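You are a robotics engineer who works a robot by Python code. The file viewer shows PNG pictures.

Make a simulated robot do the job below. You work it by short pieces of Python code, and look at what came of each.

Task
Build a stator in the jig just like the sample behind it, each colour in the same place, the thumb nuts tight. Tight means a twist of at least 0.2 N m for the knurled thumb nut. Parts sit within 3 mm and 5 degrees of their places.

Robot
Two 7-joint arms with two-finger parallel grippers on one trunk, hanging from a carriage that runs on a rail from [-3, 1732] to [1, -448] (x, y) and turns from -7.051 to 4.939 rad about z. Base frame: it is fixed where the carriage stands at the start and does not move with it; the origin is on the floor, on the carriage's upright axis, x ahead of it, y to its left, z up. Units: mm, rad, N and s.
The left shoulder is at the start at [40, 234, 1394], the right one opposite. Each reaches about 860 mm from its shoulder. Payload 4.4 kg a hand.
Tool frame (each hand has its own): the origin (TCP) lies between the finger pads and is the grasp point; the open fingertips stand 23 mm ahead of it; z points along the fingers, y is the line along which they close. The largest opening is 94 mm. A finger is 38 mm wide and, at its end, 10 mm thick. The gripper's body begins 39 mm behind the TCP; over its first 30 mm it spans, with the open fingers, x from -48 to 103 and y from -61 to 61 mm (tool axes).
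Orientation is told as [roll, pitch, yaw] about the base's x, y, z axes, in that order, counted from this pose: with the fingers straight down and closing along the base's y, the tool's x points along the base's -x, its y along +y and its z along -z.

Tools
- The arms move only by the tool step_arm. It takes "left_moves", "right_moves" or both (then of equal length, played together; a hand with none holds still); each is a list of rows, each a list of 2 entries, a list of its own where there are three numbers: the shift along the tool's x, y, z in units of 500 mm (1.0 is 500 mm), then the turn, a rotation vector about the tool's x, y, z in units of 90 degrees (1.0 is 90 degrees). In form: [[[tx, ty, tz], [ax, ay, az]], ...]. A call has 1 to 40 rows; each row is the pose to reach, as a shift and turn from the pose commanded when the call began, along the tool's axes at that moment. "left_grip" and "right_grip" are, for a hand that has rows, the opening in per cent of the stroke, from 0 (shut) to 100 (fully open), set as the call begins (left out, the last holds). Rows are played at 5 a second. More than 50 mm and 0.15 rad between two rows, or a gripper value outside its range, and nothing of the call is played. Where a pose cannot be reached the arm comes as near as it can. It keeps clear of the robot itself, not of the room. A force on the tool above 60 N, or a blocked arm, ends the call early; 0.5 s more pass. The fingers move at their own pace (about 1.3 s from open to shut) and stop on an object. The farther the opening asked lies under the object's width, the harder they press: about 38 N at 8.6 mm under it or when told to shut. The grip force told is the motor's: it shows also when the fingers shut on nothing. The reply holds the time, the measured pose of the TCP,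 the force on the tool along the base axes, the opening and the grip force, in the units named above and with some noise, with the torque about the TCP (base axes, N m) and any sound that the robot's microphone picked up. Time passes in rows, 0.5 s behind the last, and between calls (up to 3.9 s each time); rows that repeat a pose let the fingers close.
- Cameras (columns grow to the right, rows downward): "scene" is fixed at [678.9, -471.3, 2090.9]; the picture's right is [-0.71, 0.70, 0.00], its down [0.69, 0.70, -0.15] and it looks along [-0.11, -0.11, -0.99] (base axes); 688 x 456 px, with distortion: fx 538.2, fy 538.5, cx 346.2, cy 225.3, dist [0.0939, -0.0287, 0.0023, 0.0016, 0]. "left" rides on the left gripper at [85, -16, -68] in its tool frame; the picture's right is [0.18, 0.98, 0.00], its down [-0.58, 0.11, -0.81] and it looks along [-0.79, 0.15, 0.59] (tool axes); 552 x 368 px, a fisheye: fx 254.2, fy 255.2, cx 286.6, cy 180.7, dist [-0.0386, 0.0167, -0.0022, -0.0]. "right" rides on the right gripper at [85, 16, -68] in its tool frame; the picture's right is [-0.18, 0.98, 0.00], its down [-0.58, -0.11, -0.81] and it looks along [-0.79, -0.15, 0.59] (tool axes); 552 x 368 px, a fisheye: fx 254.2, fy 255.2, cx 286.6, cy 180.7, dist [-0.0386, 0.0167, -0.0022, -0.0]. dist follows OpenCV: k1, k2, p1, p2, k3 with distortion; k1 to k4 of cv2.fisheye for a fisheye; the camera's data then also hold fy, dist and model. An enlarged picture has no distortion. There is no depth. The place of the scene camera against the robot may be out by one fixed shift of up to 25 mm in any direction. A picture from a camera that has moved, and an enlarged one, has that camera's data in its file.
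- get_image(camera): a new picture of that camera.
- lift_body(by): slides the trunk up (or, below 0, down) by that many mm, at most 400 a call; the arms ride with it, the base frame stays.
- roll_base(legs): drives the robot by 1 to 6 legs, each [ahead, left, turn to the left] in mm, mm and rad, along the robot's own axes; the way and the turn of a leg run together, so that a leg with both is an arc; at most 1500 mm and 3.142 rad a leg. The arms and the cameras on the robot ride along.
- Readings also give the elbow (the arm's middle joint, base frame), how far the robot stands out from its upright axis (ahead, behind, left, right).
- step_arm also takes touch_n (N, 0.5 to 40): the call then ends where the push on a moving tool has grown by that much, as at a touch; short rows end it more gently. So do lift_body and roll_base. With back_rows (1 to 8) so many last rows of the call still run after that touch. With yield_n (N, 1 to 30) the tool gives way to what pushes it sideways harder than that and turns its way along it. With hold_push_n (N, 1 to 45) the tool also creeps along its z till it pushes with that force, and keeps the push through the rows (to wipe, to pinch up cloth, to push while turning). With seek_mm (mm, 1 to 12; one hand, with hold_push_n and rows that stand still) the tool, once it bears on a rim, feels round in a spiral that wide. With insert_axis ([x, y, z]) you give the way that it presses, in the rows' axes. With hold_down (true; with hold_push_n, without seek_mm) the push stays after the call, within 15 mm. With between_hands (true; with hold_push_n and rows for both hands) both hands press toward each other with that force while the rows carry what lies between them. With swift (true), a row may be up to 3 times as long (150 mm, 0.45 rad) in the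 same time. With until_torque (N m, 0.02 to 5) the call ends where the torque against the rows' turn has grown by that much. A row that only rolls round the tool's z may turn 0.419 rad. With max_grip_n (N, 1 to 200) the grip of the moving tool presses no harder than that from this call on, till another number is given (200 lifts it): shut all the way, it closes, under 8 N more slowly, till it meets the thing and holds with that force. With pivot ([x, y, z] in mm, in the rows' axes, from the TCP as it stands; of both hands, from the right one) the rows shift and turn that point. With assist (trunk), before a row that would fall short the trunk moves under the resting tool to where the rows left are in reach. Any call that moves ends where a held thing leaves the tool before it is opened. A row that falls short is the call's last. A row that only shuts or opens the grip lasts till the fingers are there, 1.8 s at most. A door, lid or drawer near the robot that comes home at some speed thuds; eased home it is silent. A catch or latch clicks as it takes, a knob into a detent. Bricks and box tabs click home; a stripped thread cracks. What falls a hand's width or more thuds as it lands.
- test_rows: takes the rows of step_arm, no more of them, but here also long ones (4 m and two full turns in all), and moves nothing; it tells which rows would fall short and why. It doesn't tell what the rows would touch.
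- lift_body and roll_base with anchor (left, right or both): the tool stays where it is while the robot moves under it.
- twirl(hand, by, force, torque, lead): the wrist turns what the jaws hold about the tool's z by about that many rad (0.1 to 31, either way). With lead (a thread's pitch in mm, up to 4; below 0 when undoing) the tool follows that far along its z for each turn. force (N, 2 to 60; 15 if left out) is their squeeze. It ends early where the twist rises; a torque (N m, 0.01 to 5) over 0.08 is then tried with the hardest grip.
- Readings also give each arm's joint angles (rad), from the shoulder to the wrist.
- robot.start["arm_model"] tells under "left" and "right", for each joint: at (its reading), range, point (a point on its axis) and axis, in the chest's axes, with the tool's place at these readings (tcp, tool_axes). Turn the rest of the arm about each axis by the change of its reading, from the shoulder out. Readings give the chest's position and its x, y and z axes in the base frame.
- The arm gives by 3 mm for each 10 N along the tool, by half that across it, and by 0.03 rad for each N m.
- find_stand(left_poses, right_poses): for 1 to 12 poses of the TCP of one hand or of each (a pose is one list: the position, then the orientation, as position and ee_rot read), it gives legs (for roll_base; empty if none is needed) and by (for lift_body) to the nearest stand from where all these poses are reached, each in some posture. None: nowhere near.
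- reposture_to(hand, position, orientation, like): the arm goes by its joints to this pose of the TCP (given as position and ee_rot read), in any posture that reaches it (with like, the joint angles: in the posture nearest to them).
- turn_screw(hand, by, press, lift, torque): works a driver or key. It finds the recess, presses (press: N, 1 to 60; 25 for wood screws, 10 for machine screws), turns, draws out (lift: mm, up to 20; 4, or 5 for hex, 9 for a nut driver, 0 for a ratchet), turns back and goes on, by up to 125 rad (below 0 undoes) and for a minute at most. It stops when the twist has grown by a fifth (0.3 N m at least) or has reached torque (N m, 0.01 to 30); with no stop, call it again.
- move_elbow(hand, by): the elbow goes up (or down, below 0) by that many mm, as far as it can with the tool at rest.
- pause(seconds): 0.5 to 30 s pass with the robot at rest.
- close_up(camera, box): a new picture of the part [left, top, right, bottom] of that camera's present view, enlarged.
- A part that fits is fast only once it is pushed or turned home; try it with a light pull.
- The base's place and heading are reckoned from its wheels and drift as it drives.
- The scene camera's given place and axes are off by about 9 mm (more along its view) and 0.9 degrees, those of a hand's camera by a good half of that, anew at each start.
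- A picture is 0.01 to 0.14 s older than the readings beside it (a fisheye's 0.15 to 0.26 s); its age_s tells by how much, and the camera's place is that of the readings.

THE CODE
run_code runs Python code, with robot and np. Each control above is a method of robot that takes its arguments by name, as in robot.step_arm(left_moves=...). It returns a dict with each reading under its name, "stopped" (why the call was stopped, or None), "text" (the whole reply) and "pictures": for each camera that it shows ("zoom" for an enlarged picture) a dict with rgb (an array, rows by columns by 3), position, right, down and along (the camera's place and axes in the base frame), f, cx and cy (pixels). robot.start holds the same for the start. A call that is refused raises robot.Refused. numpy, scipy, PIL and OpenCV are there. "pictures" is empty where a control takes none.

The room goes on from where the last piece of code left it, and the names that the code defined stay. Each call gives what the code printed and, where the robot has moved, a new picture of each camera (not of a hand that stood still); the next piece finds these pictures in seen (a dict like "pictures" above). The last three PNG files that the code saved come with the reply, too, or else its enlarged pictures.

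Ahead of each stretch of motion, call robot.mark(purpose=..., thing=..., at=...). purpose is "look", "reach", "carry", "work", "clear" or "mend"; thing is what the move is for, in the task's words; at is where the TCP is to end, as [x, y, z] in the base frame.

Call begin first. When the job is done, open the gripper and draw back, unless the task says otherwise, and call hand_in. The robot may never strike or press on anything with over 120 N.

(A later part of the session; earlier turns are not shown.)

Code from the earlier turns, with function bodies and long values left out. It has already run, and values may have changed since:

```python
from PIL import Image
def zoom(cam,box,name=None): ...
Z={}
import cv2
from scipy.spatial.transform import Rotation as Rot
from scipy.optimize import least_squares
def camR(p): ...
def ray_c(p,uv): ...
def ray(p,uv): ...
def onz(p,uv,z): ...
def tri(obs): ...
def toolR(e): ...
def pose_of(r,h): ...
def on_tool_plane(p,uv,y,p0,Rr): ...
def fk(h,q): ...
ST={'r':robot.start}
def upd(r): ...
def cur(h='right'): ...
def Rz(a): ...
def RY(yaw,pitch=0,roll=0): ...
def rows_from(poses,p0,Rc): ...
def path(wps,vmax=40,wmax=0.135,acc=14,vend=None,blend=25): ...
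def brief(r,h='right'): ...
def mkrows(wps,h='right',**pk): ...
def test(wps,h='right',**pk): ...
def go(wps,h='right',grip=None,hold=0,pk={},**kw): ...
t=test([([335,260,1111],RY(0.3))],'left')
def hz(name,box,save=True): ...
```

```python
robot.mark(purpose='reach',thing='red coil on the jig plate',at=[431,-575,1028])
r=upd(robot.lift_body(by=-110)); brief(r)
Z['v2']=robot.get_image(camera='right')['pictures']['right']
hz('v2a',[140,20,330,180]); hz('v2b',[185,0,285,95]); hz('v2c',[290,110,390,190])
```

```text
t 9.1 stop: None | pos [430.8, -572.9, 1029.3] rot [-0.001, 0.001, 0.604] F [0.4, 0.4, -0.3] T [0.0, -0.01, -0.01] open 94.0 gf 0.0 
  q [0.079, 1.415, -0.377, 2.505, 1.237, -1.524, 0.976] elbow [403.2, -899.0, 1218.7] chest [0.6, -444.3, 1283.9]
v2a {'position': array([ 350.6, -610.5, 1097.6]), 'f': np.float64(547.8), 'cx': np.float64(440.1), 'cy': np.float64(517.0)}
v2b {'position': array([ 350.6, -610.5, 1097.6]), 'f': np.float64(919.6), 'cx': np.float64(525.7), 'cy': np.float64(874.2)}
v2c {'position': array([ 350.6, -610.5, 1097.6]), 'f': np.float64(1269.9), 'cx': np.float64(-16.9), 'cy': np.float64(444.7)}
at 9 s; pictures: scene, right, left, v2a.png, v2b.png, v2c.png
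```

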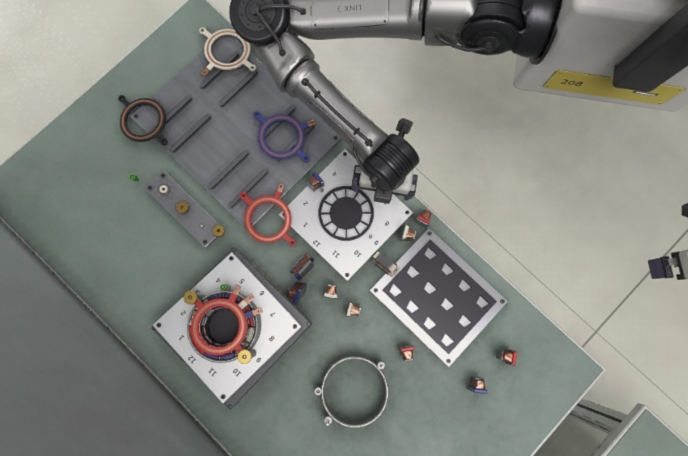

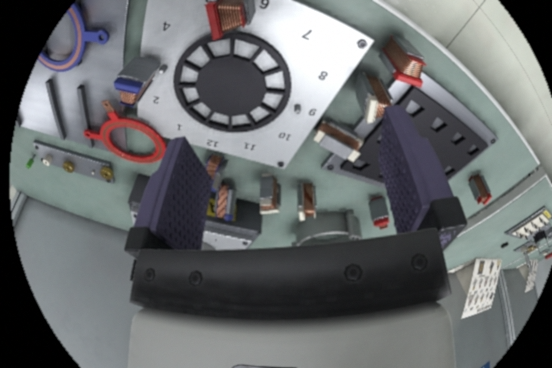

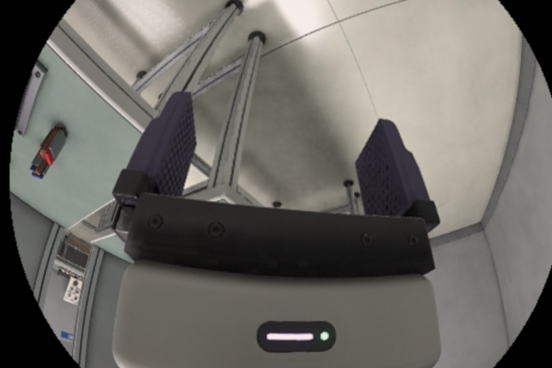

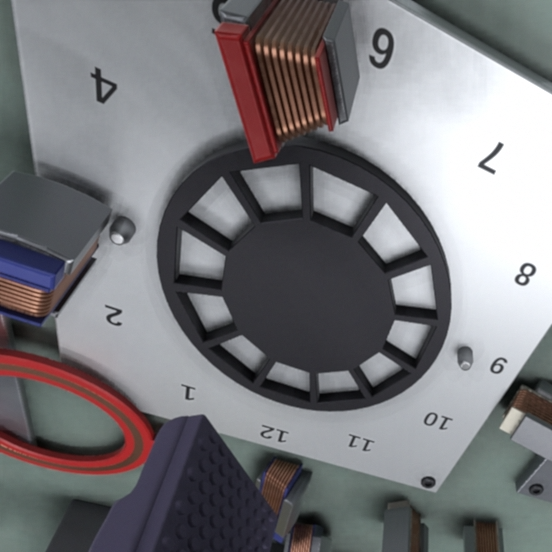

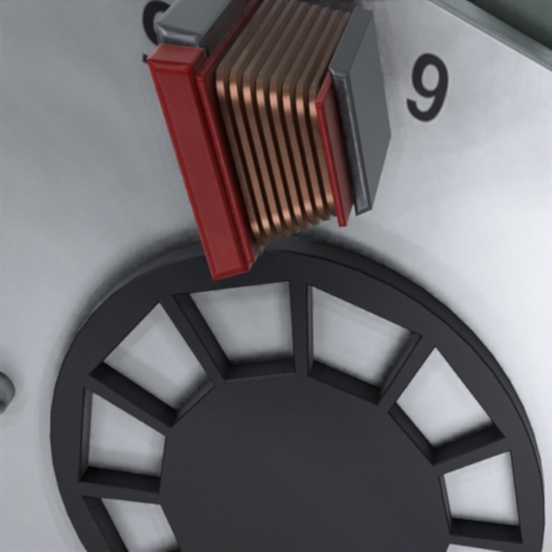

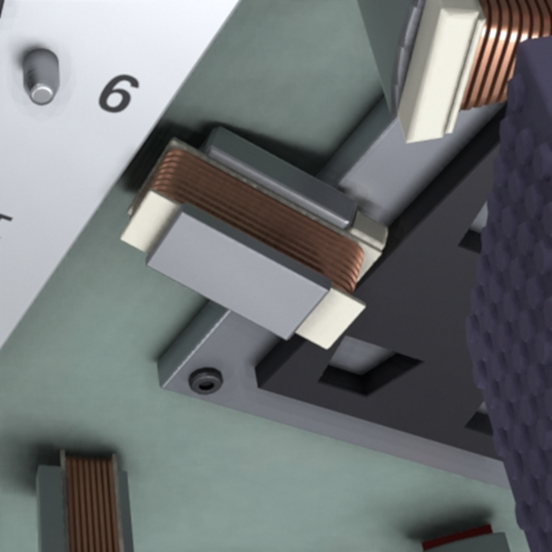

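```python
for i in range(4):
    r=robot.get_image(camera='right'); p=r['pictures']['right']; print(p['position'],p['along'].tolist(),list(r.keys()),r['text'][:200])
print(seen['right']['position'],Z['v2']['position'])
```

```text
[ 350.6 -610.5 1097.6] [0.7368, 0.3284, -0.591] ['stopped', 'text', 'taken', 'pictures'] taken
[ 350.6 -610.5 1097.6] [0.7368, 0.3284, -0.591] ['stopped', 'text', 'taken', 'pictures'] taken
[ 350.6 -610.5 1097.6] [0.7368, 0.3284, -0.591] ['stopped', 'text', 'taken', 'pictures'] taken
[ 350.6 -610.5 1097.6] [0.7368, 0.3284, -0.591] ['stopped', 'text', 'taken', 'pictures'] taken
[ 350.6 -610.5 1097.6] [ 350.6 -610.5 1097.6]
at 9 s; pictures: none, as the robot has not moved
```

```python
from scipy.ndimage import map_coordinates, gaussian_filter
def proj(p,X,C=None,Rc=None):
    X=np.atleast_2d(X); C=p['position'] if C is None else C; Rc=camR(p) if Rc is None else Rc
    c=(X-C)@Rc
    m=p.get('model')
    if m is None: return np.c_[p['f']*c[:,0]/c[:,2]+p['cx'],p['f']*c[:,1]/c[:,2]+p['cy']]
    if m=='fisheye':
        rr=np.hypot(c[:,0],c[:,1]);t=np.arctan2(rr,c[:,2]);k=p['dist'];td=t*(1+k[0]*t**2+k[1]*t**4+k[2]*t**6+k[3]*t**8)
        return np.c_[p['f']*td*c[:,0]/rr+p['cx'],p['fy']*td*c[:,1]/rr+p['cy']]
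    K=np.array([[p['f'],0,p['cx']],[0,p['fy'],p['cy']],[0,0,1]])
    return cv2.projectPoints(c.reshape(-1,1,3),np.zeros(3),np.zeros(3),K,np.array(p['dist']))[0].reshape(-1,2)
def adj(p,d):
    q=dict(p);Rc=camR(p);q['position']=p['position']+Rc@d[:3];Rn=Rc@Rot.from_rotvec(d[3:]).as_matrix()
    q['right'],q['down'],q['along']=Rn.T;return q
def gray(p,s=0.7):
    return gaussian_filter(p['rgb'].astype(float).mean(2),s)
def disc_samples(g,C,ns=5):
    """g: x,y,ztop,yaw,a_in,a_out,rib,Rdisc,depth. returns points, outward(dark->bright) normals, tangents"""
    x,y,zt,yaw,ai,ao,rib,Rd,dep=g; P=[];N=[];T=[]
    t15=np.tan(np.pi/12);c15=np.cos(np.pi/12)
    wi=ai*t15-rib/2/c15;wo=ao*t15-rib/2/c15
    poly=np.array([[ai,-wi,0],[ao,-wo,0],[ao,wo,0],[ai,wi,0]]); ts=np.linspace(.2,.8,ns)
    for k in range(12):
        pl=poly@Rz(yaw-k*np.pi/6).T+[x,y,zt]
        for i in range(4):
            a,b=pl[i],pl[(i+1)%4];t=(b-a)/np.linalg.norm(b-a);n=np.array([-t[1],t[0],0])
            for s in ts: P.append(a+(b-a)*s);N.append(n);T.append(t)
    for a in np.arange(72)*np.pi/36:
        n=np.array([np.cos(a+yaw),np.sin(a+yaw),0]);P.append(np.array([x,y,zt])+Rd*n);N.append(n);T.append([-n[1],n[0],0])
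    P=np.array(P);N=np.array(N);T=np.array(T)
    vis=((C-P)*N).sum(1)>0
    return P,N,T,vis
def find_edges(p,P,N,T,search,thr=8,pol=1,G=None):
    G=gray(p) if G is None else G
    u=proj(p,P);t=proj(p,P+T*0.5)-u;t/=np.linalg.norm(t,axis=1)[:,None];n=np.c_[-t[:,1],t[:,0]]
    sg=np.sign(((proj(p,P+N*0.5)-u)*n).sum(1));n*=sg[:,None]
    s=np.arange(-search,search+.01,.25);H,W=G.shape
    prof=0
    for o in(-1.5,0,1.5):
        xy=u[:,None,:]+n[:,None,:]*s[None,:,None]+t[:,None,:]*o
        prof=prof+map_coordinates(G,[xy[...,1],xy[...,0]],order=1,mode='nearest')/3
    gr=np.gradient(prof,.25,axis=1); gr=gaussian_filter(gr,(0,1.5)); gr=gr*pol if pol else np.abs(gr)
    i=gr.argmax(1);m=gr.max(1)
    ok=(m>thr)&(i>1)&(i<len(s)-2)&(u[:,0]>3)&(u[:,0]<W-4)&(u[:,1]>3)&(u[:,1]<H-4)
    return u+n*s[i][:,None],n,ok
def overlay(p,pts=None,segs=None,name='ov',scale=2,col=(0,255,0),crop=None,pts2=None):
    im=cv2.resize(p['rgb'],None,fx=scale,fy=scale,interpolation=cv2.INTER_CUBIC).copy()
    f=lambda u:(int(round(((u[0]+.5)*scale-.5)*8)),int(round(((u[1]+.5)*scale-.5)*8)))
    if pts is not None:
        for u in pts:
            if np.abs(u).max()<5000: cv2.circle(im,f(u),10,col,-1,cv2.LINE_AA,3)
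    if pts2 is not None:
        for u in pts2:
            if np.abs(u).max()<5000: cv2.circle(im,f(u),10,(255,0,255),-1,cv2.LINE_AA,3)
    if segs is not None:
        for a,b in segs:
            if np.abs([a,b]).max()<5000: cv2.line(im,f(a),f(b),col,1,cv2.LINE_AA,3)
    if crop is not None: im=im[int(crop[1]*scale):int(crop[3]*scale),int(crop[0]*scale):int(crop[2]*scale)]
    Image.fromarray(im).save(name+'.png')
print('screw10',tri([(Z['v1a'],(368.5,464.5)),(Z['v2a'],(428,482)),(Z['a3'],(26,397))]),tri([(Z['v1a'],(368.5,464.5)),(Z['v2a'],(428,482))]))
print('pin3',tri([(Z['v1a'],(133,224)),(Z['v2a'],(117,237)),(Z['a1'],(194,172))]),tri([(Z['v1a'],(133,224)),(Z['v2a'],(117,237))]))
print('pin9',tri([(Z['v1a'],(398,343)),(Z['v2a'],(465,365)),(Z['a3'],(152,189))]),tri([(Z['v1a'],(398,343)),(Z['v2a'],(465,365))]))
for uv in [(337,151),(337,482),(173,316),(503,316)]: print(onz(Z['a1'],uv,850))
```

```text
screw10 (array([ 619.49, -508.57,  856.18]), [np.float64(7.3245303066535845), np.float64(8.15380806462093), np.float64(15.233221999116644)]) (array([ 607.19, -505.38,  866.01]), [np.float64(0.4577194246312339), np.float64(0.45771942463104515)])
pin3 (array([ 525.89, -698.84,  841.47]), [np.float64(7.839739356063373), np.float64(4.822123457090014), np.float64(10.1251615709575)]) (array([ 504.11, -683.46,  878.25]), [np.float64(0.04339158686896165), np.float64(0.04339158686887914)])
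pin9 (array([ 516.42, -532.52,  864.22]), [np.float64(8.203020316220243), np.float64(9.189157378900756), np.float64(17.217959839252547)]) (array([ 505.82, -528.38,  875.5 ]), [np.float64(0.48042086060005645), np.float64(0.48042086060004746)])
[ 480.5  -673.84  850.  ]
[ 573.2  -579.82  850.  ]
[ 572.97 -671.86  850.  ]
[ 480.63 -580.79  850.  ]
at 9 s; pictures: none, as the robot has not moved
```

```python
def fit_disc(views,g0,free,searches=(12,6,3,2),deltas=None,verbose=True,thr=8):
    g=np.array(g0,float);free=list(free)
    Gs=[gray(p) for p in views]
    for s in searches:
        obs=[]
        for p,G in zip(views,Gs):
            P,N,T,vis=disc_samples(g,p['position']);P=P.copy();P[vis,2]-=g[8]
            e,n,ok=find_edges(p,P,N,T,s,G=G,thr=thr);obs.append((e,n,ok,vis))
        def res(x):
            gg=g.copy();gg[free]=x;out=[]
            for p,(e,n,ok,vis) in zip(views,obs):
                P,_,_,_=disc_samples(gg,p['position']);P[vis,2]-=gg[8]
                out.append((((proj(p,P)-e)*n).sum(1))[ok])
            return np.concatenate(out)
        sol=least_squares(res,g[free],loss='cauchy',f_scale=max(.4,s/5),x_scale='jac');g[free]=sol.x
    if verbose: print(g.round(3).tolist(),'n',len(sol.fun),'med',np.median(np.abs(sol.fun)).round(2))
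    return g,obs
gs,obs=fit_disc([Z['a1']],[526.8,-626.3,850,0.0,39,59,3,65.5,5],[0,1,3,4,5,6,7],searches=(8,4,2))
overlay(Z['a1'],obs[0][0][obs[0][2]],name='o1',scale=1.5)
gh,obs=fit_disc([Z['v1a'],Z['v2a']],[505,-606,868,0.0,38.5,58,3,64.5,6],[0,1,2,3,4,5,6,7,8],searches=(10,8,6,4,3,2))
overlay(Z['v1a'],obs[0][0][obs[0][2]],name='o2',scale=1.5);overlay(Z['v2a'],obs[1][0][obs[1][2]],name='o3',scale=1.5)
```

```text
[526.307, -627.196, 850.0, 0.023, 38.358, 57.239, 4.069, 65.131, 5.0] n 286 med 0.17
[507.696, -606.3, 870.661, 0.003, 38.118, 57.24, 3.689, 64.76, 7.278] n 554 med 0.27
at 9 s; pictures: o1.png, o2.png, o3.png
```

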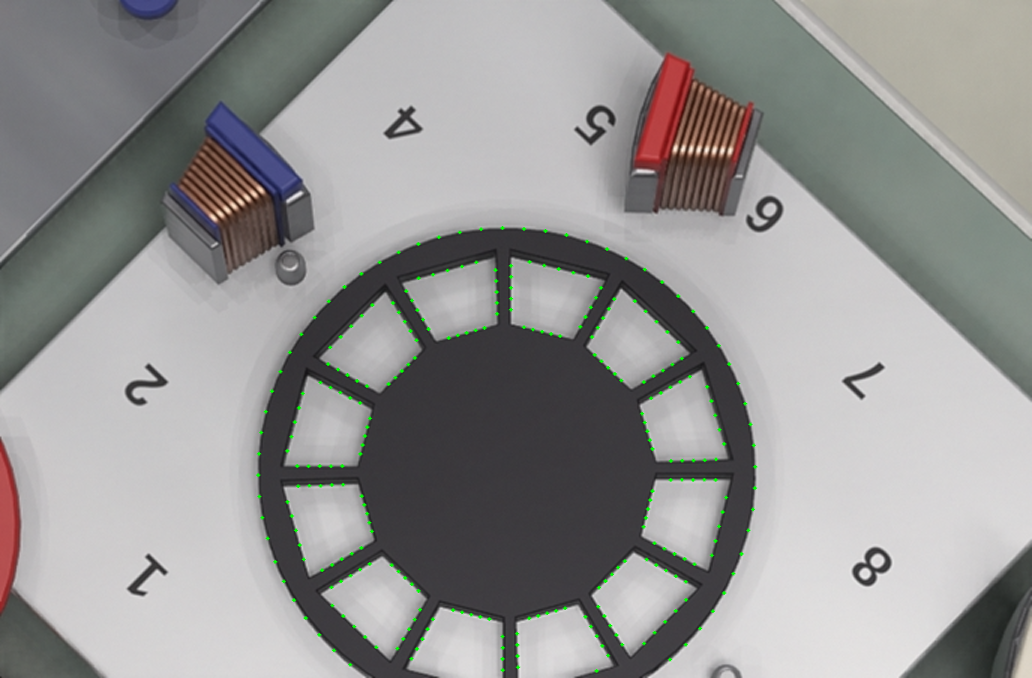

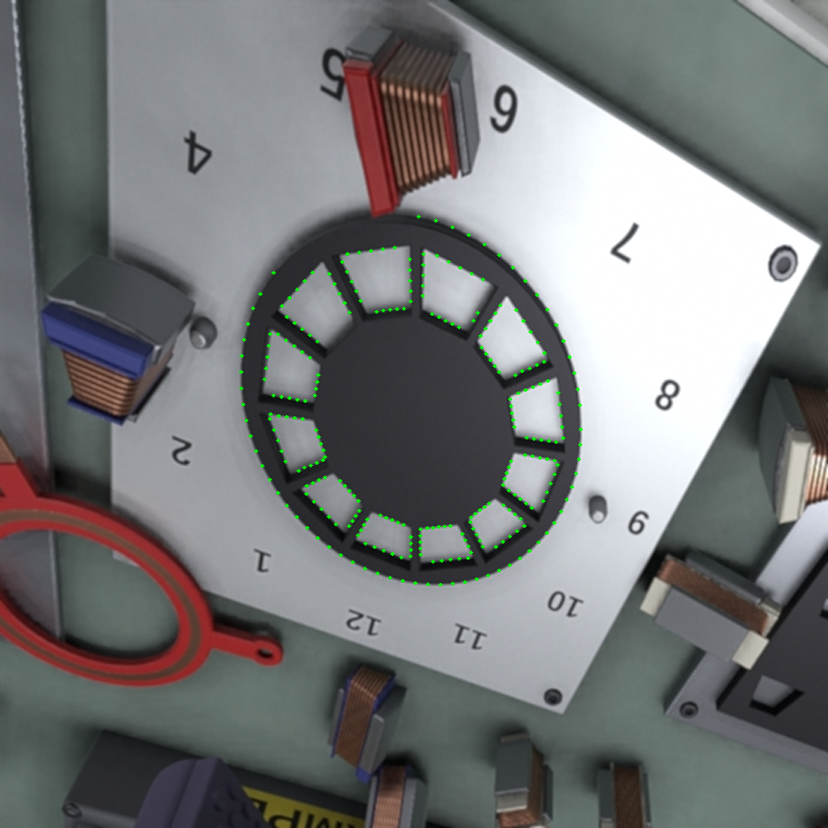

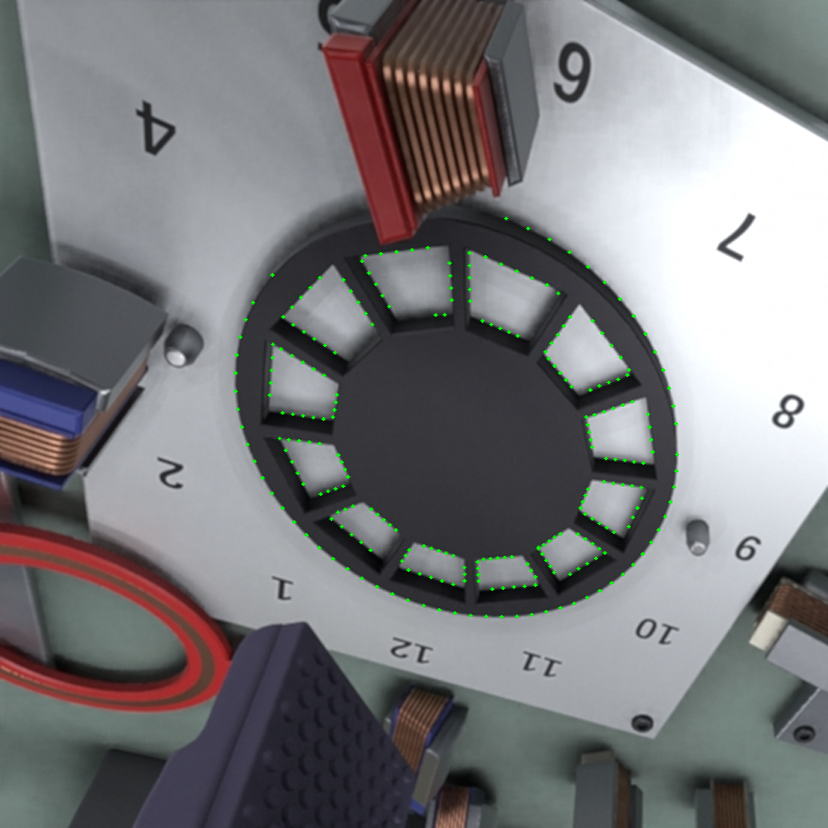

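```python
def show(p,crop,name,scale=3,grid=20,rot=False):
    x0,y0,x1,y1=crop
    im=cv2.resize(p['rgb'][y0:y1,x0:x1],None,fx=scale,fy=scale,interpolation=cv2.INTER_CUBIC).copy()
    for x in range((x0//grid+1)*grid,x1,grid):
        X=int((x-x0+.5)*scale);cv2.line(im,(X,0),(X,8),(255,255,0),1);cv2.putText(im,str(x),(X-12,20),0,.35,(255,255,0),1,cv2.LINE_AA)
        for y in range((y0//grid+1)*grid,y1,grid): cv2.circle(im,(X,int((y-y0+.5)*scale)),1,(0,255,255),-1)
    for y in range((y0//grid+1)*grid,y1,grid):
        Y=int((y-y0+.5)*scale);cv2.line(im,(0,Y),(8,Y),(255,255,0),1);cv2.putText(im,str(y),(10,Y+4),0,.35,(255,255,0),1,cv2.LINE_AA)
    Image.fromarray(im).save(name+'.png')
for n,a,b in [('out-near',(230,43),(150,50)),('in-near',(247,41),(192,47)),('out-far',(250,144),(213,279)),('in-far',(263,141),(249,272)),('innerflange near',(298,58),(319,101)),('innerflange far',(303,124),(343,226)),('shoe far',(312,116),(363,213)),('shoe near',(305,56),(337,72))]:
    print(n,tri([(Z['v1a'],a),(Z['v2b'],b)]))
hz('v2d',[245,165,325,225]); hz('v2e',[105,45,175,115]); hz('v2f',[345,30,435,130])
```

```text
out-near (array([ 409.41, -646.42,  914.64]), [np.float64(0.5664698726797459), np.float64(0.5664698726798505)])
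in-near (array([ 406.2 , -640.57,  915.32]), [np.float64(0.5145150430736017), np.float64(0.5145150430736946)])
out-far (array([ 434.19, -632.08,  921.13]), [np.float64(0.4026036226011426), np.float64(0.4026036226013255)])
in-far (array([ 432.26, -627.32,  917.17]), [np.float64(0.0515299493267805), np.float64(0.05152994932662778)])
innerflange near (array([ 400.65, -620.97,  928.39]), [np.float64(0.21811444637744182), np.float64(0.21811444637701088)])
innerflange far (array([ 422.97, -614.1 ,  905.94]), [np.float64(0.26921299402751275), np.float64(0.2692129940277237)])
shoe far (array([ 418.  , -611.37,  910.26]), [np.float64(0.24338822532083876), np.float64(0.24338822532043045)])
shoe near (array([ 403.27, -620.17,  903.5 ]), [np.float64(0.8238020361591665), np.float64(0.8238020361594046)])
v2d {'position': array([ 350.6, -610.5, 1097.6]), 'f': np.float64(1718.8), 'cx': np.float64(287.1), 'cy': np.float64(176.5)}
v2e {'position': array([ 350.6, -610.5, 1097.6]), 'f': np.float64(1010.8), 'cx': np.float64(1043.8), 'cy': np.float64(808.7)}
v2f {'position': array([ 350.6, -610.5, 1097.6]), 'f': np.float64(921.2), 'cx': np.float64(-200.6), 'cy': np.float64(741.7)}
at 9 s; pictures: v2d.png, v2e.png, v2f.png
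```

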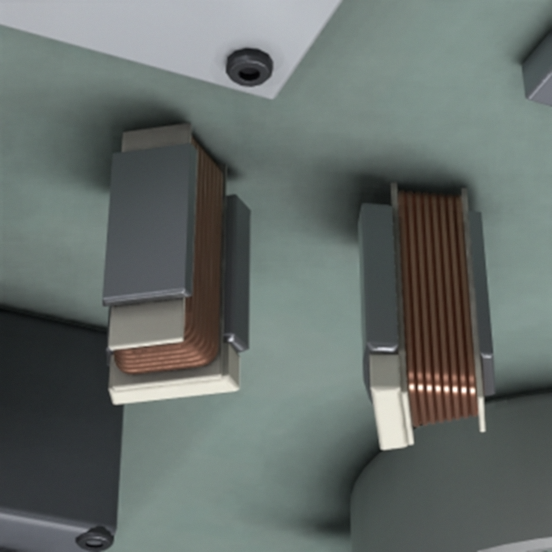

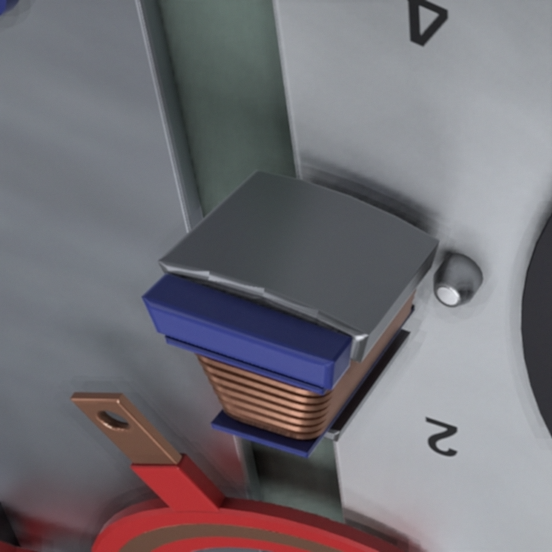

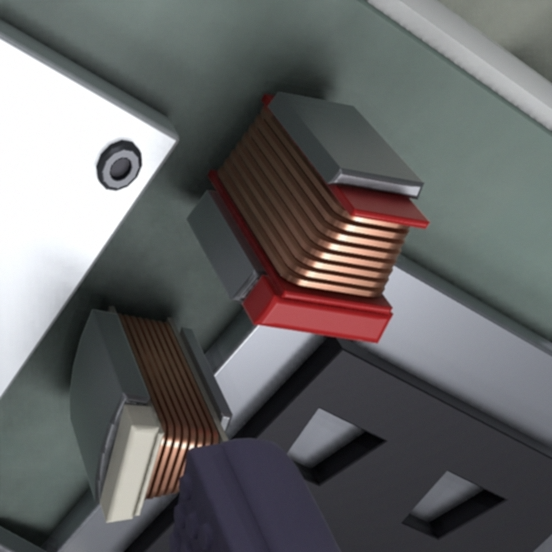

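```python
wp=[([416.2,-628.6,968],RY(np.radians(28.5)))]
t=test(wp)
if 'short' not in t['text']:
    robot.mark(purpose='reach',thing='red coil on the jig plate',at=[416,-629,968])
    go(wp,grip=58)
    Z['v3']=robot.get_image(camera='right')['pictures']['right']
    hz('v3a',[215,20,345,150]); hz('v3b',[190,80,370,230])
```

```text
5 rows: every row is in reach
t 10.5 stop: None | pos [416.7, -630.6, 967.9] rot [-0.003, -0.002, 0.497] F [0.3, 0.3, -0.7] T [-0.01, 0.01, 0.03] open 55.1 gf 0.1 
  q [-0.161, 1.684, -0.56, 2.471, 1.03, -1.054, 1.127] elbow [404.2, -907.0, 1303.4] chest [0.6, -444.5, 1283.9]
   ["right joints allow a turn about the tool's z of: [1.92, -5.411]"]
v3a {'position': array([ 332.5, -657.1, 1035.4]), 'f': np.float64(850.4), 'cx': np.float64(304.2), 'cy': np.float64(654.7)}
v3b {'position': array([ 332.5, -657.1, 1035.4]), 'f': np.float64(696.0), 'cx': np.float64(298.4), 'cy': np.float64(358.5)}
at 11 s; pictures: scene, right, v3a.png, v3b.png
```

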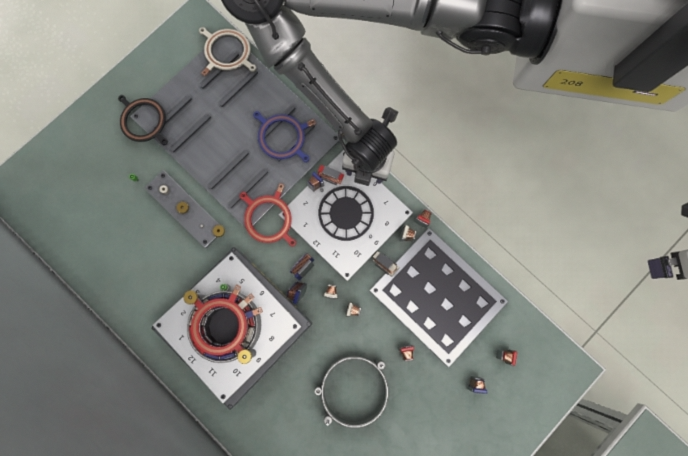

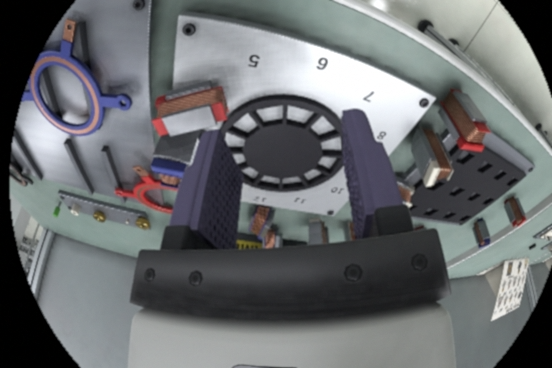

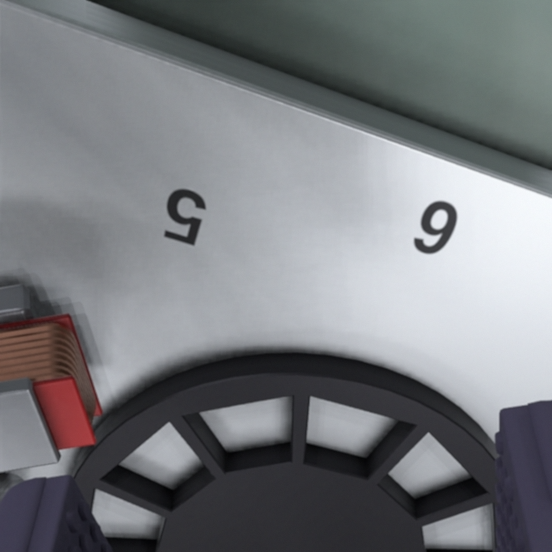

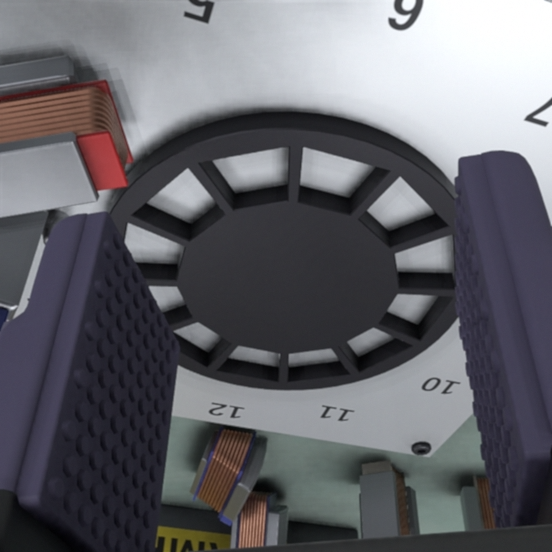

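```python
print(ST['r']['text'])
g3,obs=fit_disc([Z['v3b']],gh,[0,1,2,3],searches=(10,6,4,2))
hz('v3c',[140,70,240,190]); Z['b1']=zoom('scene',[290,140,404,216],'b1')
```

```text
time: 10.5
left_position: [129.0, -40.4, 1002.8]
left_ee_rot: [0.001, 0.001, 0.9]
left_force: [0.2, -0.3, -1.0]
left_ft_torque: [-0.05, -0.04, 0.0]
left_opening: 94.1
left_grip_force: 0.1
left_joint angles: [0.899, 1.11, -1.241, 2.386, 1.169, -1.585, 1.522]
left_elbow: [-152.0, 126.5, 1168.3]
right_position: [416.7, -630.6, 967.9]
right_ee_rot: [-0.003, -0.002, 0.497]
right_force: [0.3, 0.3, -0.7]
right_ft_torque: [-0.01, 0.01, 0.03]
right_opening: 55.1
right_grip_force: 0.1
right_joint angles: [-0.161, 1.684, -0.56, 2.471, 1.03, -1.054, 1.127]
right_elbow: [404.2, -907.0, 1303.4]
right joints allow a turn about the tool's z of: [1.92, -5.411]
trunk travel left (down, up): [-420.0, 350.0]
robot x, y, heading: [0.4, -447.5, 0.602]
stands out: [386.0, 94.0, 627.0, 683.0]
chest position: [0.6, -444.5, 1283.9]
chest axes: [[0.8242, 0.5663, 0.0], [-0.5663, 0.8242, -0.0001], [-0.0001, 0.0001, 1.0]]
[506.258, -605.107, 871.65, 0.003, 38.118, 57.24, 3.689, 64.76, 7.278] n 221 med 0.27
v3c {'position': array([ 332.5, -657.1, 1035.4]), 'f': np.float64(946.1), 'cx': np.float64(704.5), 'cy': np.float64(512.5)}
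at 11 s; pictures: v3c.png, b1.png
```

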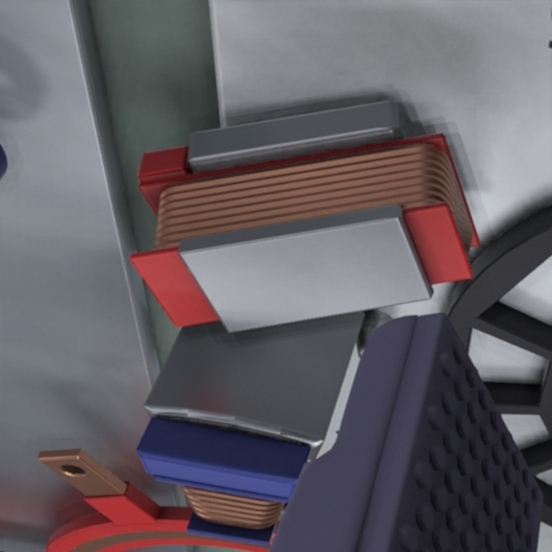

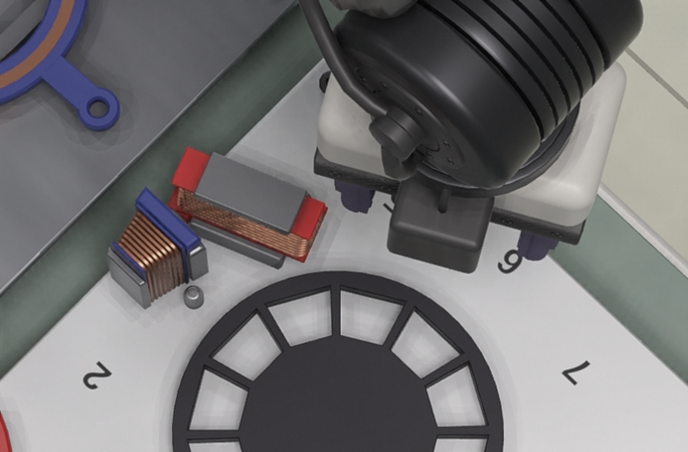

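```python
hz('v3d',[150,5,230,65]); hz('v3e',[390,70,470,140]); hz('v3f',[30,170,160,250])
```

```text
v3d {'position': array([ 332.5, -657.1, 1035.4]), 'f': np.float64(1067.3), 'cx': np.float64(814.9), 'cy': np.float64(1065.7)}
v3e {'position': array([ 332.5, -657.1, 1035.4]), 'f': np.float64(992.7), 'cx': np.float64(-435.3), 'cy': np.float64(657.8)}
v3f {'position': array([ 332.5, -657.1, 1035.4]), 'f': np.float64(450.0), 'cx': np.float64(799.2), 'cy': np.float64(184.0)}
at 11 s; pictures: v3d.png, v3e.png, v3f.png
```

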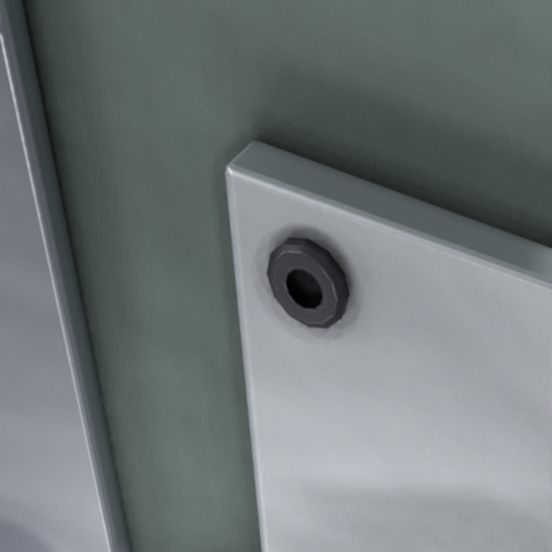

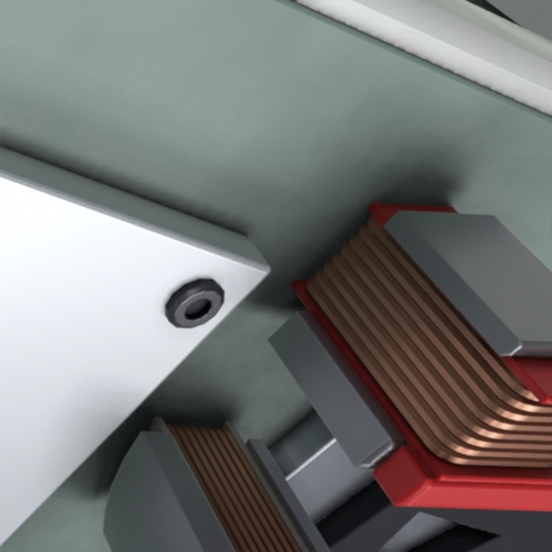

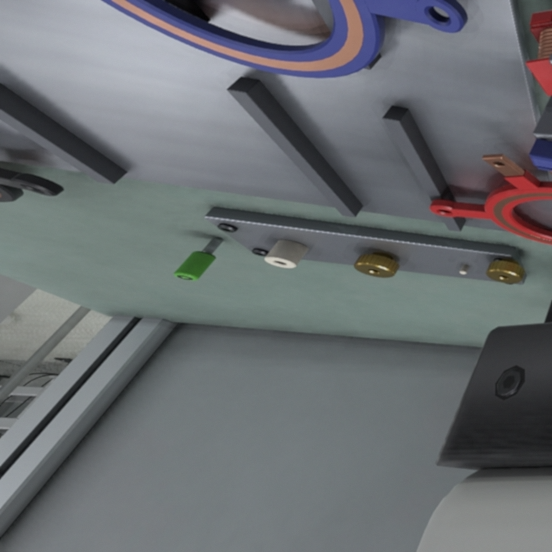

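```python
hz('v3g',[20,0,170,150]); hz('v3h',[450,130,545,260]); Z['b2']=zoom('scene',[395,270,545,400],'b2')
```

```text
v3g {'position': array([ 332.5, -657.1, 1035.4]), 'f': np.float64(274.2), 'cx': np.float64(587.9), 'cy': np.float64(587.9)}
v3h {'position': array([ 332.5, -657.1, 1035.4]), 'f': np.float64(513.3), 'cx': np.float64(-392.4), 'cy': np.float64(220.0)}
at 11 s; pictures: v3g.png, v3h.png, b2.png
```

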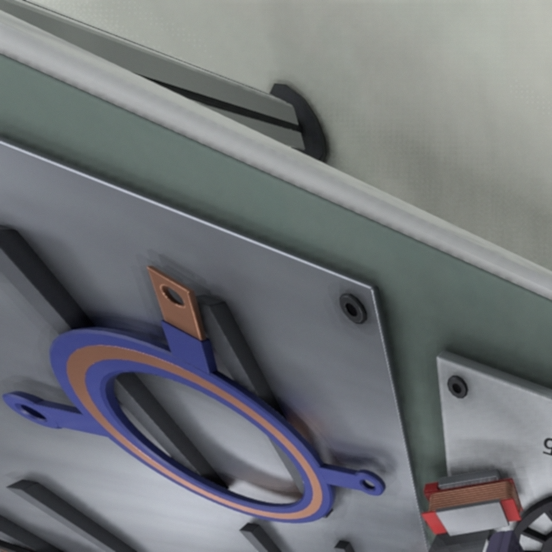

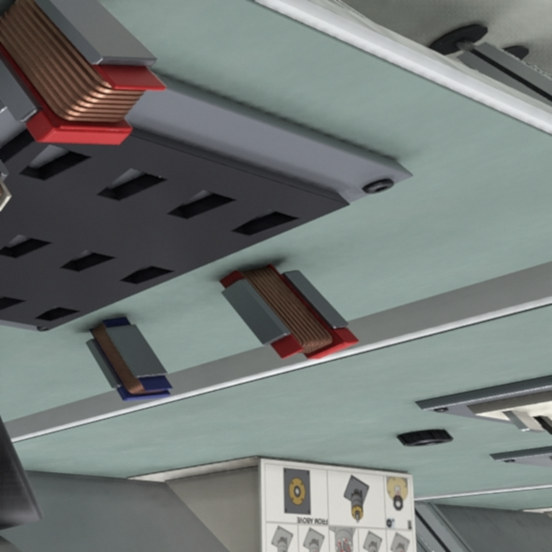

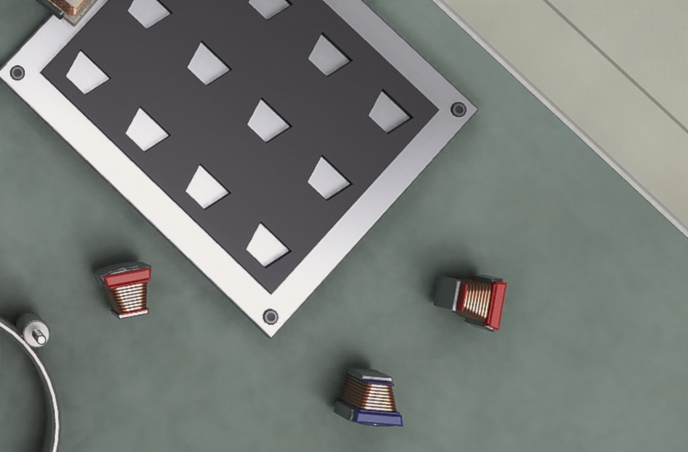

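```python
PT={
 'j78':[('a3',(346,65)),('v1a',(521.5,175)),('v2f',(119.5,166)),('v3e',(197,304))],
 'j1011':[('a3',(26,397)),('a2',(429,168)),('v1b',(372,175)),('v2d',(249,69.5)),('v3b',(421,450))],
 'j45':[('a9',(533,156)),('v3d',(304,288))],
 'tray10':[('a2',(591,255)),('b2',(17,73)),('v2c',(205.5,382)),('v1a',(459,473))],
 'stand':[('a2',(211,443)),('v1b',(282,481)),('v2d',(95,540))],
 'pin9':[('a3',(151.5,190)),('v2c',(41.5,96))],
 'pin3':[('a1',(194,173)),('v2e',(448,296))],
 'ringplate':[('a9',(506,108)),('v3g',(352,310))],
 'trayfar':[('b2',(459,110)),('v3h',(379,186))],
 'nt1':[('a6',(247,52)),('v3f',(227,228))],
 'holder':[('a6',(250,121)),('v3f',(280,262))],
 'nut1':[('a6',(342,211)),('v3f',(375,269.5))],
 'sensor':[('a6',(96,59)),('v3f',(186,276))],
 'stud1':[('a4',(449,113)),('v1c',(362,322))],
 'stud2':[('a4',(167.5,398)),('v1c',(156,479))],
 'lug':[('a4',(120,235)),('v1c',(73,341))],
}
DV=['a1','v1a','v2a','v2b','v3a','v3b']
CAL=dict(he=np.zeros(6),sc=np.zeros(6),st={},g=gh.copy(),X={})
def station(n): 
    p=Z[n]; return 'scene' if p['position'][2]>2000 else tuple(np.round(p['position'],1))+tuple(np.round(p['along'],4))
def camd(p,he,sc,sd):
    if p['position'][2]>2000: return adj(p,sc)
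    q=dict(p)
    if sd is not None:
        Rc=camR(p); tcp=p['position']+Rc@TCPC
        dR=Rot.from_rotvec(sd[3:]).as_matrix(); q['position']=tcp+sd[:3]+dR@(p['position']-tcp); q['right'],q['down'],q['along']=(dR@Rc).T
    return adj(q,he)
RCT=np.array([[-0.18,0.98,0],[-0.58,-0.11,-0.81],[-0.79,-0.15,0.59]]).T
# exact nominal mount from the data
RCT=np.mean([toolR([0,0,0]).T@camR(robot.start['pictures']['right'])],0); print(RCT)
a=np.arctan2(16,85+2); 
def _m(yaw,dep):
    al=np.array([-np.cos(yaw)*np.cos(dep),-np.sin(yaw)*np.cos(dep),np.sin(dep)]); ri=np.array([-np.sin(yaw),np.cos(yaw),0]); return np.array([ri,np.cross(al,ri),al]).T
print(_m(np.arctan2(.1471,.7922),np.arcsin(.5918)))
TCPC=RCT.T@(-np.array([85,16,-68.]))
def cam(n):
    p=Z[n] if isinstance(n,str) else n
    key='scene' if p['position'][2]>2000 else tuple(np.round(p['position'],1))+tuple(np.round(p['along'],4))
    return camd(p,CAL['he'],CAL['sc'],CAL['st'].get(key))
DOBS={}
def disc_obs(n,searches=(10,5,2),g=None):
    p=cam(n); g,obs=fit_disc([p],CAL['g'] if g is None else g,[0,1,2,3],searches=searches); DOBS[n]=obs[0]; return g
disc_obs('a1',g=np.r_[gs[:4],gh[4:]],searches=(4,2))
for n in DV[1:]: disc_obs(n)
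```

```text
[[-0.18 -0.58 -0.79]
 [ 0.98 -0.11 -0.15]
 [ 0.   -0.81  0.59]]
[[-0.18 -0.58 -0.79]
 [ 0.98 -0.11 -0.15]
 [ 0.   -0.81  0.59]]
[526.81, -626.687, 855.013, 0.023, 38.118, 57.24, 3.689, 64.76, 7.278] n 286 med 0.23
[508.449, -606.51, 869.226, 0.001, 38.118, 57.24, 3.689, 64.76, 7.278] n 287 med 0.16
[507.314, -606.219, 871.147, 0.003, 38.118, 57.24, 3.689, 64.76, 7.278] n 265 med 0.24
[507.276, -606.055, 871.256, 0.004, 38.118, 57.24, 3.689, 64.76, 7.278] n 138 med 0.26
[506.545, -604.936, 871.226, 0.003, 38.118, 57.24, 3.689, 64.76, 7.278] n 105 med 0.37
[506.269, -605.094, 871.641, 0.003, 38.118, 57.24, 3.689, 64.76, 7.278] n 221 med 0.25
at 11 s; pictures: none, as the robot has not moved
```

```python
def BA(sp=0.6,sr=0.0012,verbose=True):
    names=sorted(set(list(DOBS)+[n for o in PT.values() for n,_ in o]))
    sts=[s for s in dict.fromkeys(station(n) for n in names) if s!='scene']
    pts=list(PT)
    for k in pts:
        if k not in CAL['X']: CAL['X'][k]=tri([(cam(n),uv) for n,uv in PT[k]])[0]
    x0=np.r_[CAL['he'],CAL['sc'],CAL['g'],np.concatenate([CAL['st'].get(s,np.zeros(6)) for s in sts]),np.concatenate([CAL['X'][k] for k in pts])]
    ns=len(sts)
    def unpack(x): return x[:6],x[6:12],x[12:21],{s:x[21+6*i:27+6*i] for i,s in enumerate(sts)},{k:x[21+6*ns+3*i:24+6*ns+3*i] for i,k in enumerate(pts)}
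    stn={n:station(n) for n in names}
    def res(x,det=False):
        he,sc,g,sd,X=unpack(x); cs={n:camd(Z[n],he,sc,sd.get(stn[n])) for n in names}; out=[]
        P0=disc_samples(g,np.zeros(3))[0]
        for n,(e,nn,ok,vis) in DOBS.items():
            P=P0.copy();P[vis,2]-=g[8]; d=((proj(cs[n],P)-e)*nn).sum(1)[ok]
            d=np.sign(d)*np.sqrt(2*0.5**2*np.log1p((d/0.5)**2)/2)
            out.append(d/1.2)
        for k in pts:
            for n,uv in PT[k]:
                d=(proj(cs[n],X[k])[0]-uv); out.append(d/1.0)
                if det and np.abs(d).max()>1.5: print('  ',k,n,d)
        out+=[he[:3]/3,he[3:]/0.006,sc[:3]/30,sc[3:]/0.03]
        for s in sts: out+=[sd[s][:3]/sp,sd[s][3:]/sr]
        return np.concatenate(out)
    sc_=np.r_[[1]*3,[.003]*3,[1]*3,[.001]*3,[1,1,1,.01,1,1,1,1,1],([1]*3+[.003]*3)*ns,[1]*3*len(pts)]
    sol=least_squares(res,x0,x_scale=sc_,max_nfev=25)
    he,sc,g,sd,X=unpack(sol.x); CAL.update(he=he,sc=sc,g=g,X=X); CAL['st'].update(sd)
    sig=np.sqrt(np.diag(np.linalg.pinv(sol.jac.T@sol.jac)))
    if verbose:
        res(sol.x,True)
        print('he tool xyz',RCT@he[:3],'rot mrad',he[3:]*1e3,'+-',sig[:3],sig[3:6]*1e3); print('scene',camR(Z['a1'])@sc[:3],sc[3:]*1e3); print('g',g.round(3).tolist(),'+-',sig[12:15])
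        for s in sts: print('  st',np.array(s[:3]),sd[s][:3],sd[s][3:]*1e3)
    return sol
sol=BA()
for k,v in CAL['X'].items(): print(k,v)
```

```text
he tool xyz [-0.93  0.34 -0.02] rot mrad [4.51 1.55 4.36] +- [2.79 2.92 2.86] [1.34 4.56 3.39]
scene [ 2.58 13.26 -4.45] [12.41 18.49 20.97]
g [504.476, -604.969, 873.0, 0.001, 37.525, 56.388, 3.655, 63.832, 7.45] +- [3.02 3.06 3.25]
  st [ 351.1 -609.7 1206.7] [-0.36  0.14  0.08] [0.15 0.36 0.78]
  st [ 350.6 -610.5 1097.6] [ 0.    0.09 -0.3 ] [ 0.56  0.08 -0.78]
  st [ 332.5 -657.1 1035.4] [ 0.36 -0.24  0.22] [-0.65 -0.13 -0.06]
j78 [ 404.24 -505.01  866.82]
j1011 [ 604.21 -504.85  867.26]
j45 [ 404.55 -704.74  868.1 ]
tray10 [ 584.31 -434.74  865.  ]
stand [ 738.78 -489.81  913.21]
pin9 [ 504.13 -527.13  876.93]
pin3 [ 504.19 -682.33  876.71]
ringplate [ 389.7  -749.38  862.2 ]
trayfar [ 404.14 -214.45  864.53]
nt1 [ 734.43 -969.24  864.57]
holder [ 754.68 -939.26  878.05]
nut1 [ 754.52 -879.58  875.48]
sensor [  783.01 -1006.4    886.54]
stud1 [ 693.79 -319.28  947.85]
stud2 [ 849.45 -324.4   948.3 ]
lug [ 824.24 -377.9   900.2 ]
at 11 s; pictures: none, as the robot has not moved
```

```python
show(Z['v3c'],(120,80,300,350),'c1',scale=4); show(Z['v3c'],(340,80,500,320),'c2',scale=4); show(Z['b1'],(100,135,340,315),'c3',scale=4)
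```

```text
at 11 s; pictures: c1.png, c2.png, c3.png
```

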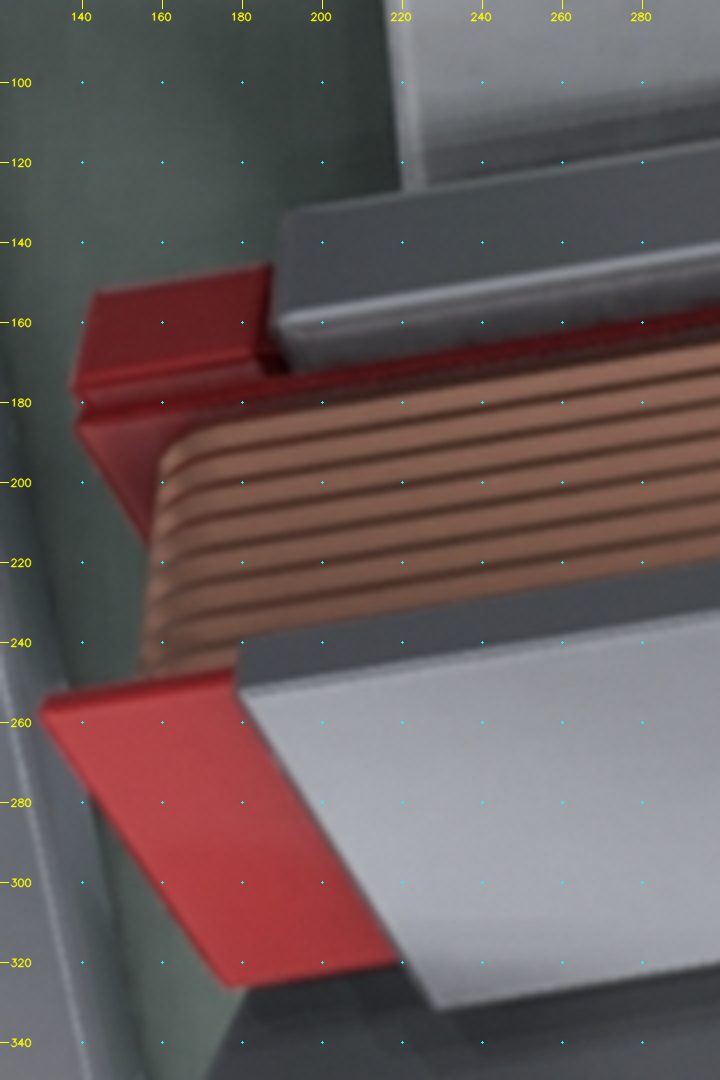

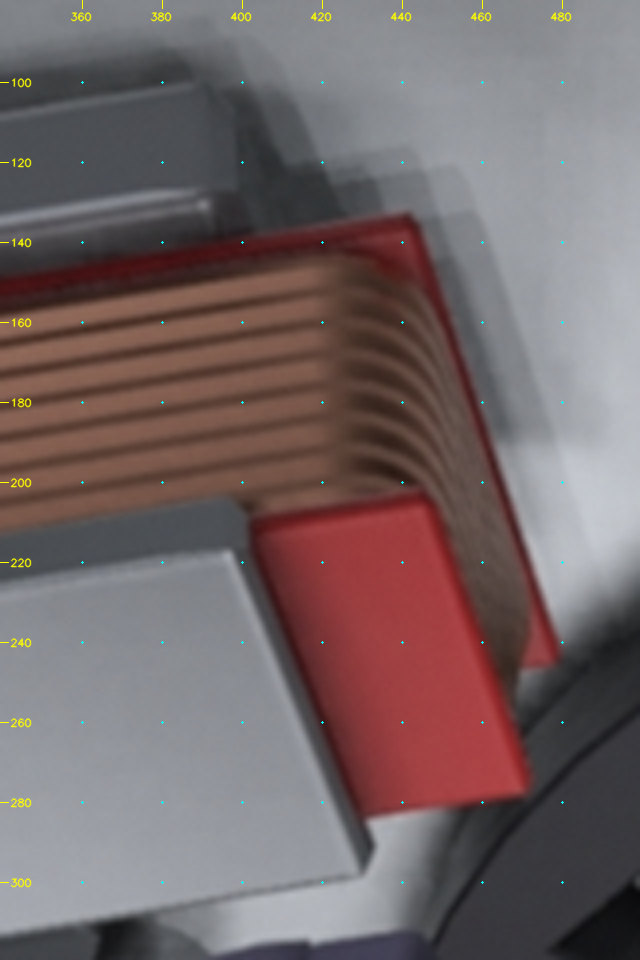

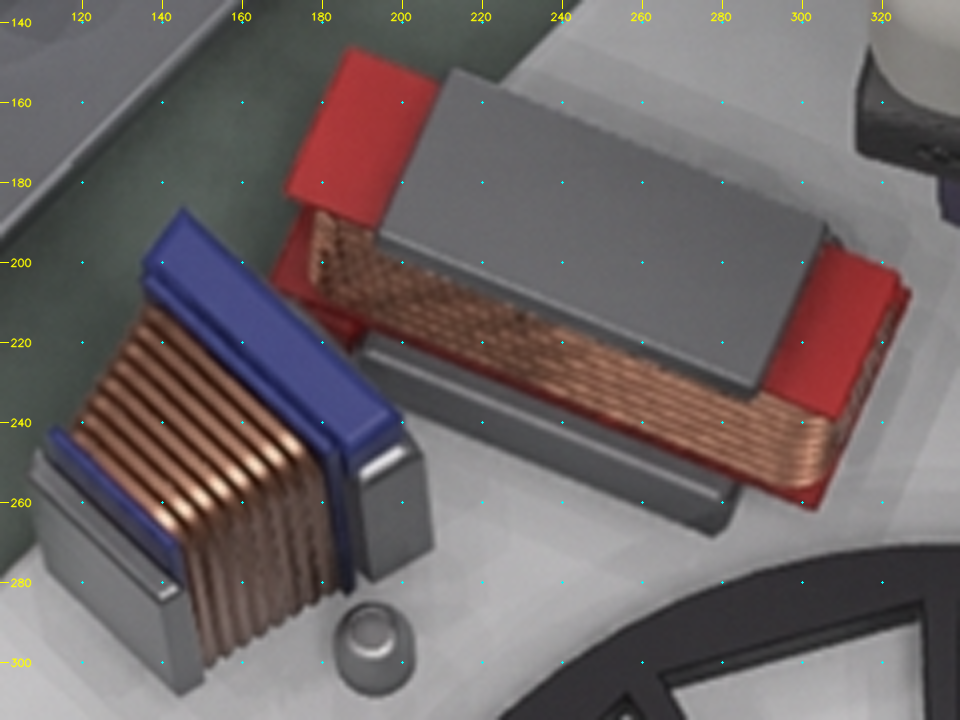

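```python
cp={'shoe tn':((179,253),(212.5,151.5)),'shoe tf':((229,332),(194,194)),'shoe bn':((397,217),(305.5,190)),'shoe bf':((430,298),(287,231.5)),
'if tn':((129.5,257),(187,146)),'if tf':((177,327),(171,183)),'if bn':((446,204),(324,202.5)),'if bf':((471,278),(308,240)),
'of bn':((442,134),(327.5,207)),'of bf':((480,245),(303.5,262))}
X={k:tri([(cam('v3c'),a),(cam('b1'),b)]) for k,(a,b) in cp.items()}
for k,v in X.items(): print(k,v[0],np.round(v[1],2))
X={k:v[0] for k,v in X.items()}
w=(X['if tn']+X['if tf']-X['if bn']-X['if bf']);w/=np.linalg.norm(w)
v=X['shoe tn']-X['shoe tf']+X['shoe bn']-X['shoe bf']+X['of bn']-X['of bf'];v-=w*(v@w);v/=np.linalg.norm(v);u=np.cross(v,w)
if u[2]>0: v=-v;u=-u
o=(X['if bn']+X['if bf'])/2;Rl=np.array([u,v,w]).T;print(Rl)
for k in X: print(k,Rl.T@(X[k]-o))
def on_plane(p,uv,o,R,ax,val):
    a=R.T@(p['position']-o);d=R.T@ray(p,uv)[0];return a+d*(val-a[ax])/d[ax]
s=np.sign((Rl.T@(X['if bn']-o))[1])
for n,uv,vv in [('of tn',(138,186),12.7),('cap tn in',(138,176),14),('cap tn out',(143,152),14),('cap bn out',(187,145),14),('yoke t in',(189,160),15),('yoke t out',(192,132),16.5),('yoke b in',(391,129),15),('yoke b out',(389,100),16.5),('shoe side t',(179,239),9),('wind t',(160,195),12)]:
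    print(n,on_plane(cam('v3c'),uv,o,Rl,1,s*vv))
```

```text
shoe tn [ 463.46 -711.53  900.02] [0.04 0.04]
shoe tf [ 480.39 -704.64  900.38] [0.2 0.2]
shoe bn [ 448.47 -676.42  894.57] [0.2 0.2]
shoe bf [ 465.18 -669.64  895.03] [0.58 0.58]
if tn [ 468.42 -720.45  898.64] [0.09 0.09]
if tf [ 483.22 -714.29  899.29] [0.09 0.09]
if bn [ 446.26 -668.72  890.48] [0.13 0.13]
if bf [ 461.26 -662.57  891.14] [0.25 0.25]
of bn [ 443.45 -670.85  874.03] [1.32 1.32]
of bf [ 465.92 -661.48  875.11] [0.75 0.75]
[[ 0.08  0.92  0.39]
 [-0.12  0.4  -0.91]
 [-0.99  0.03  0.14]]
shoe tn [-2.77 -9.01 46.86]
shoe tf [-2.55  9.27 47.21]
shoe bn [-2.86 -9.01  8.29]
shoe bf [-2.75  9.02  8.68]
if tn [ 0.08 -8.02 56.7 ]
if tf [-0.08  8.02 56.94]
if bn [ 0.07 -8.11 -0.17]
if bf [-0.07  8.11  0.17]
of bn [ 16.37 -12.01  -1.68]
of bf [16.04 12.36 -1.33]
of tn [ 15.27 -12.7   56.15]
cap tn in [ 16.37 -14.    55.66]
cap tn out [ 24.96 -14.    56.7 ]
cap bn out [ 24.85 -14.    48.27]
yoke t in [ 17.15 -15.    45.83]
yoke t out [ 24.38 -16.5   45.91]
yoke b in [ 16.23 -15.     8.23]
yoke b out [ 24.14 -16.5    8.59]
shoe side t [ 1.63 -9.   47.71]
wind t [ 12.12 -12.    51.76]
at 11 s; pictures: none, as the robot has not moved
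```

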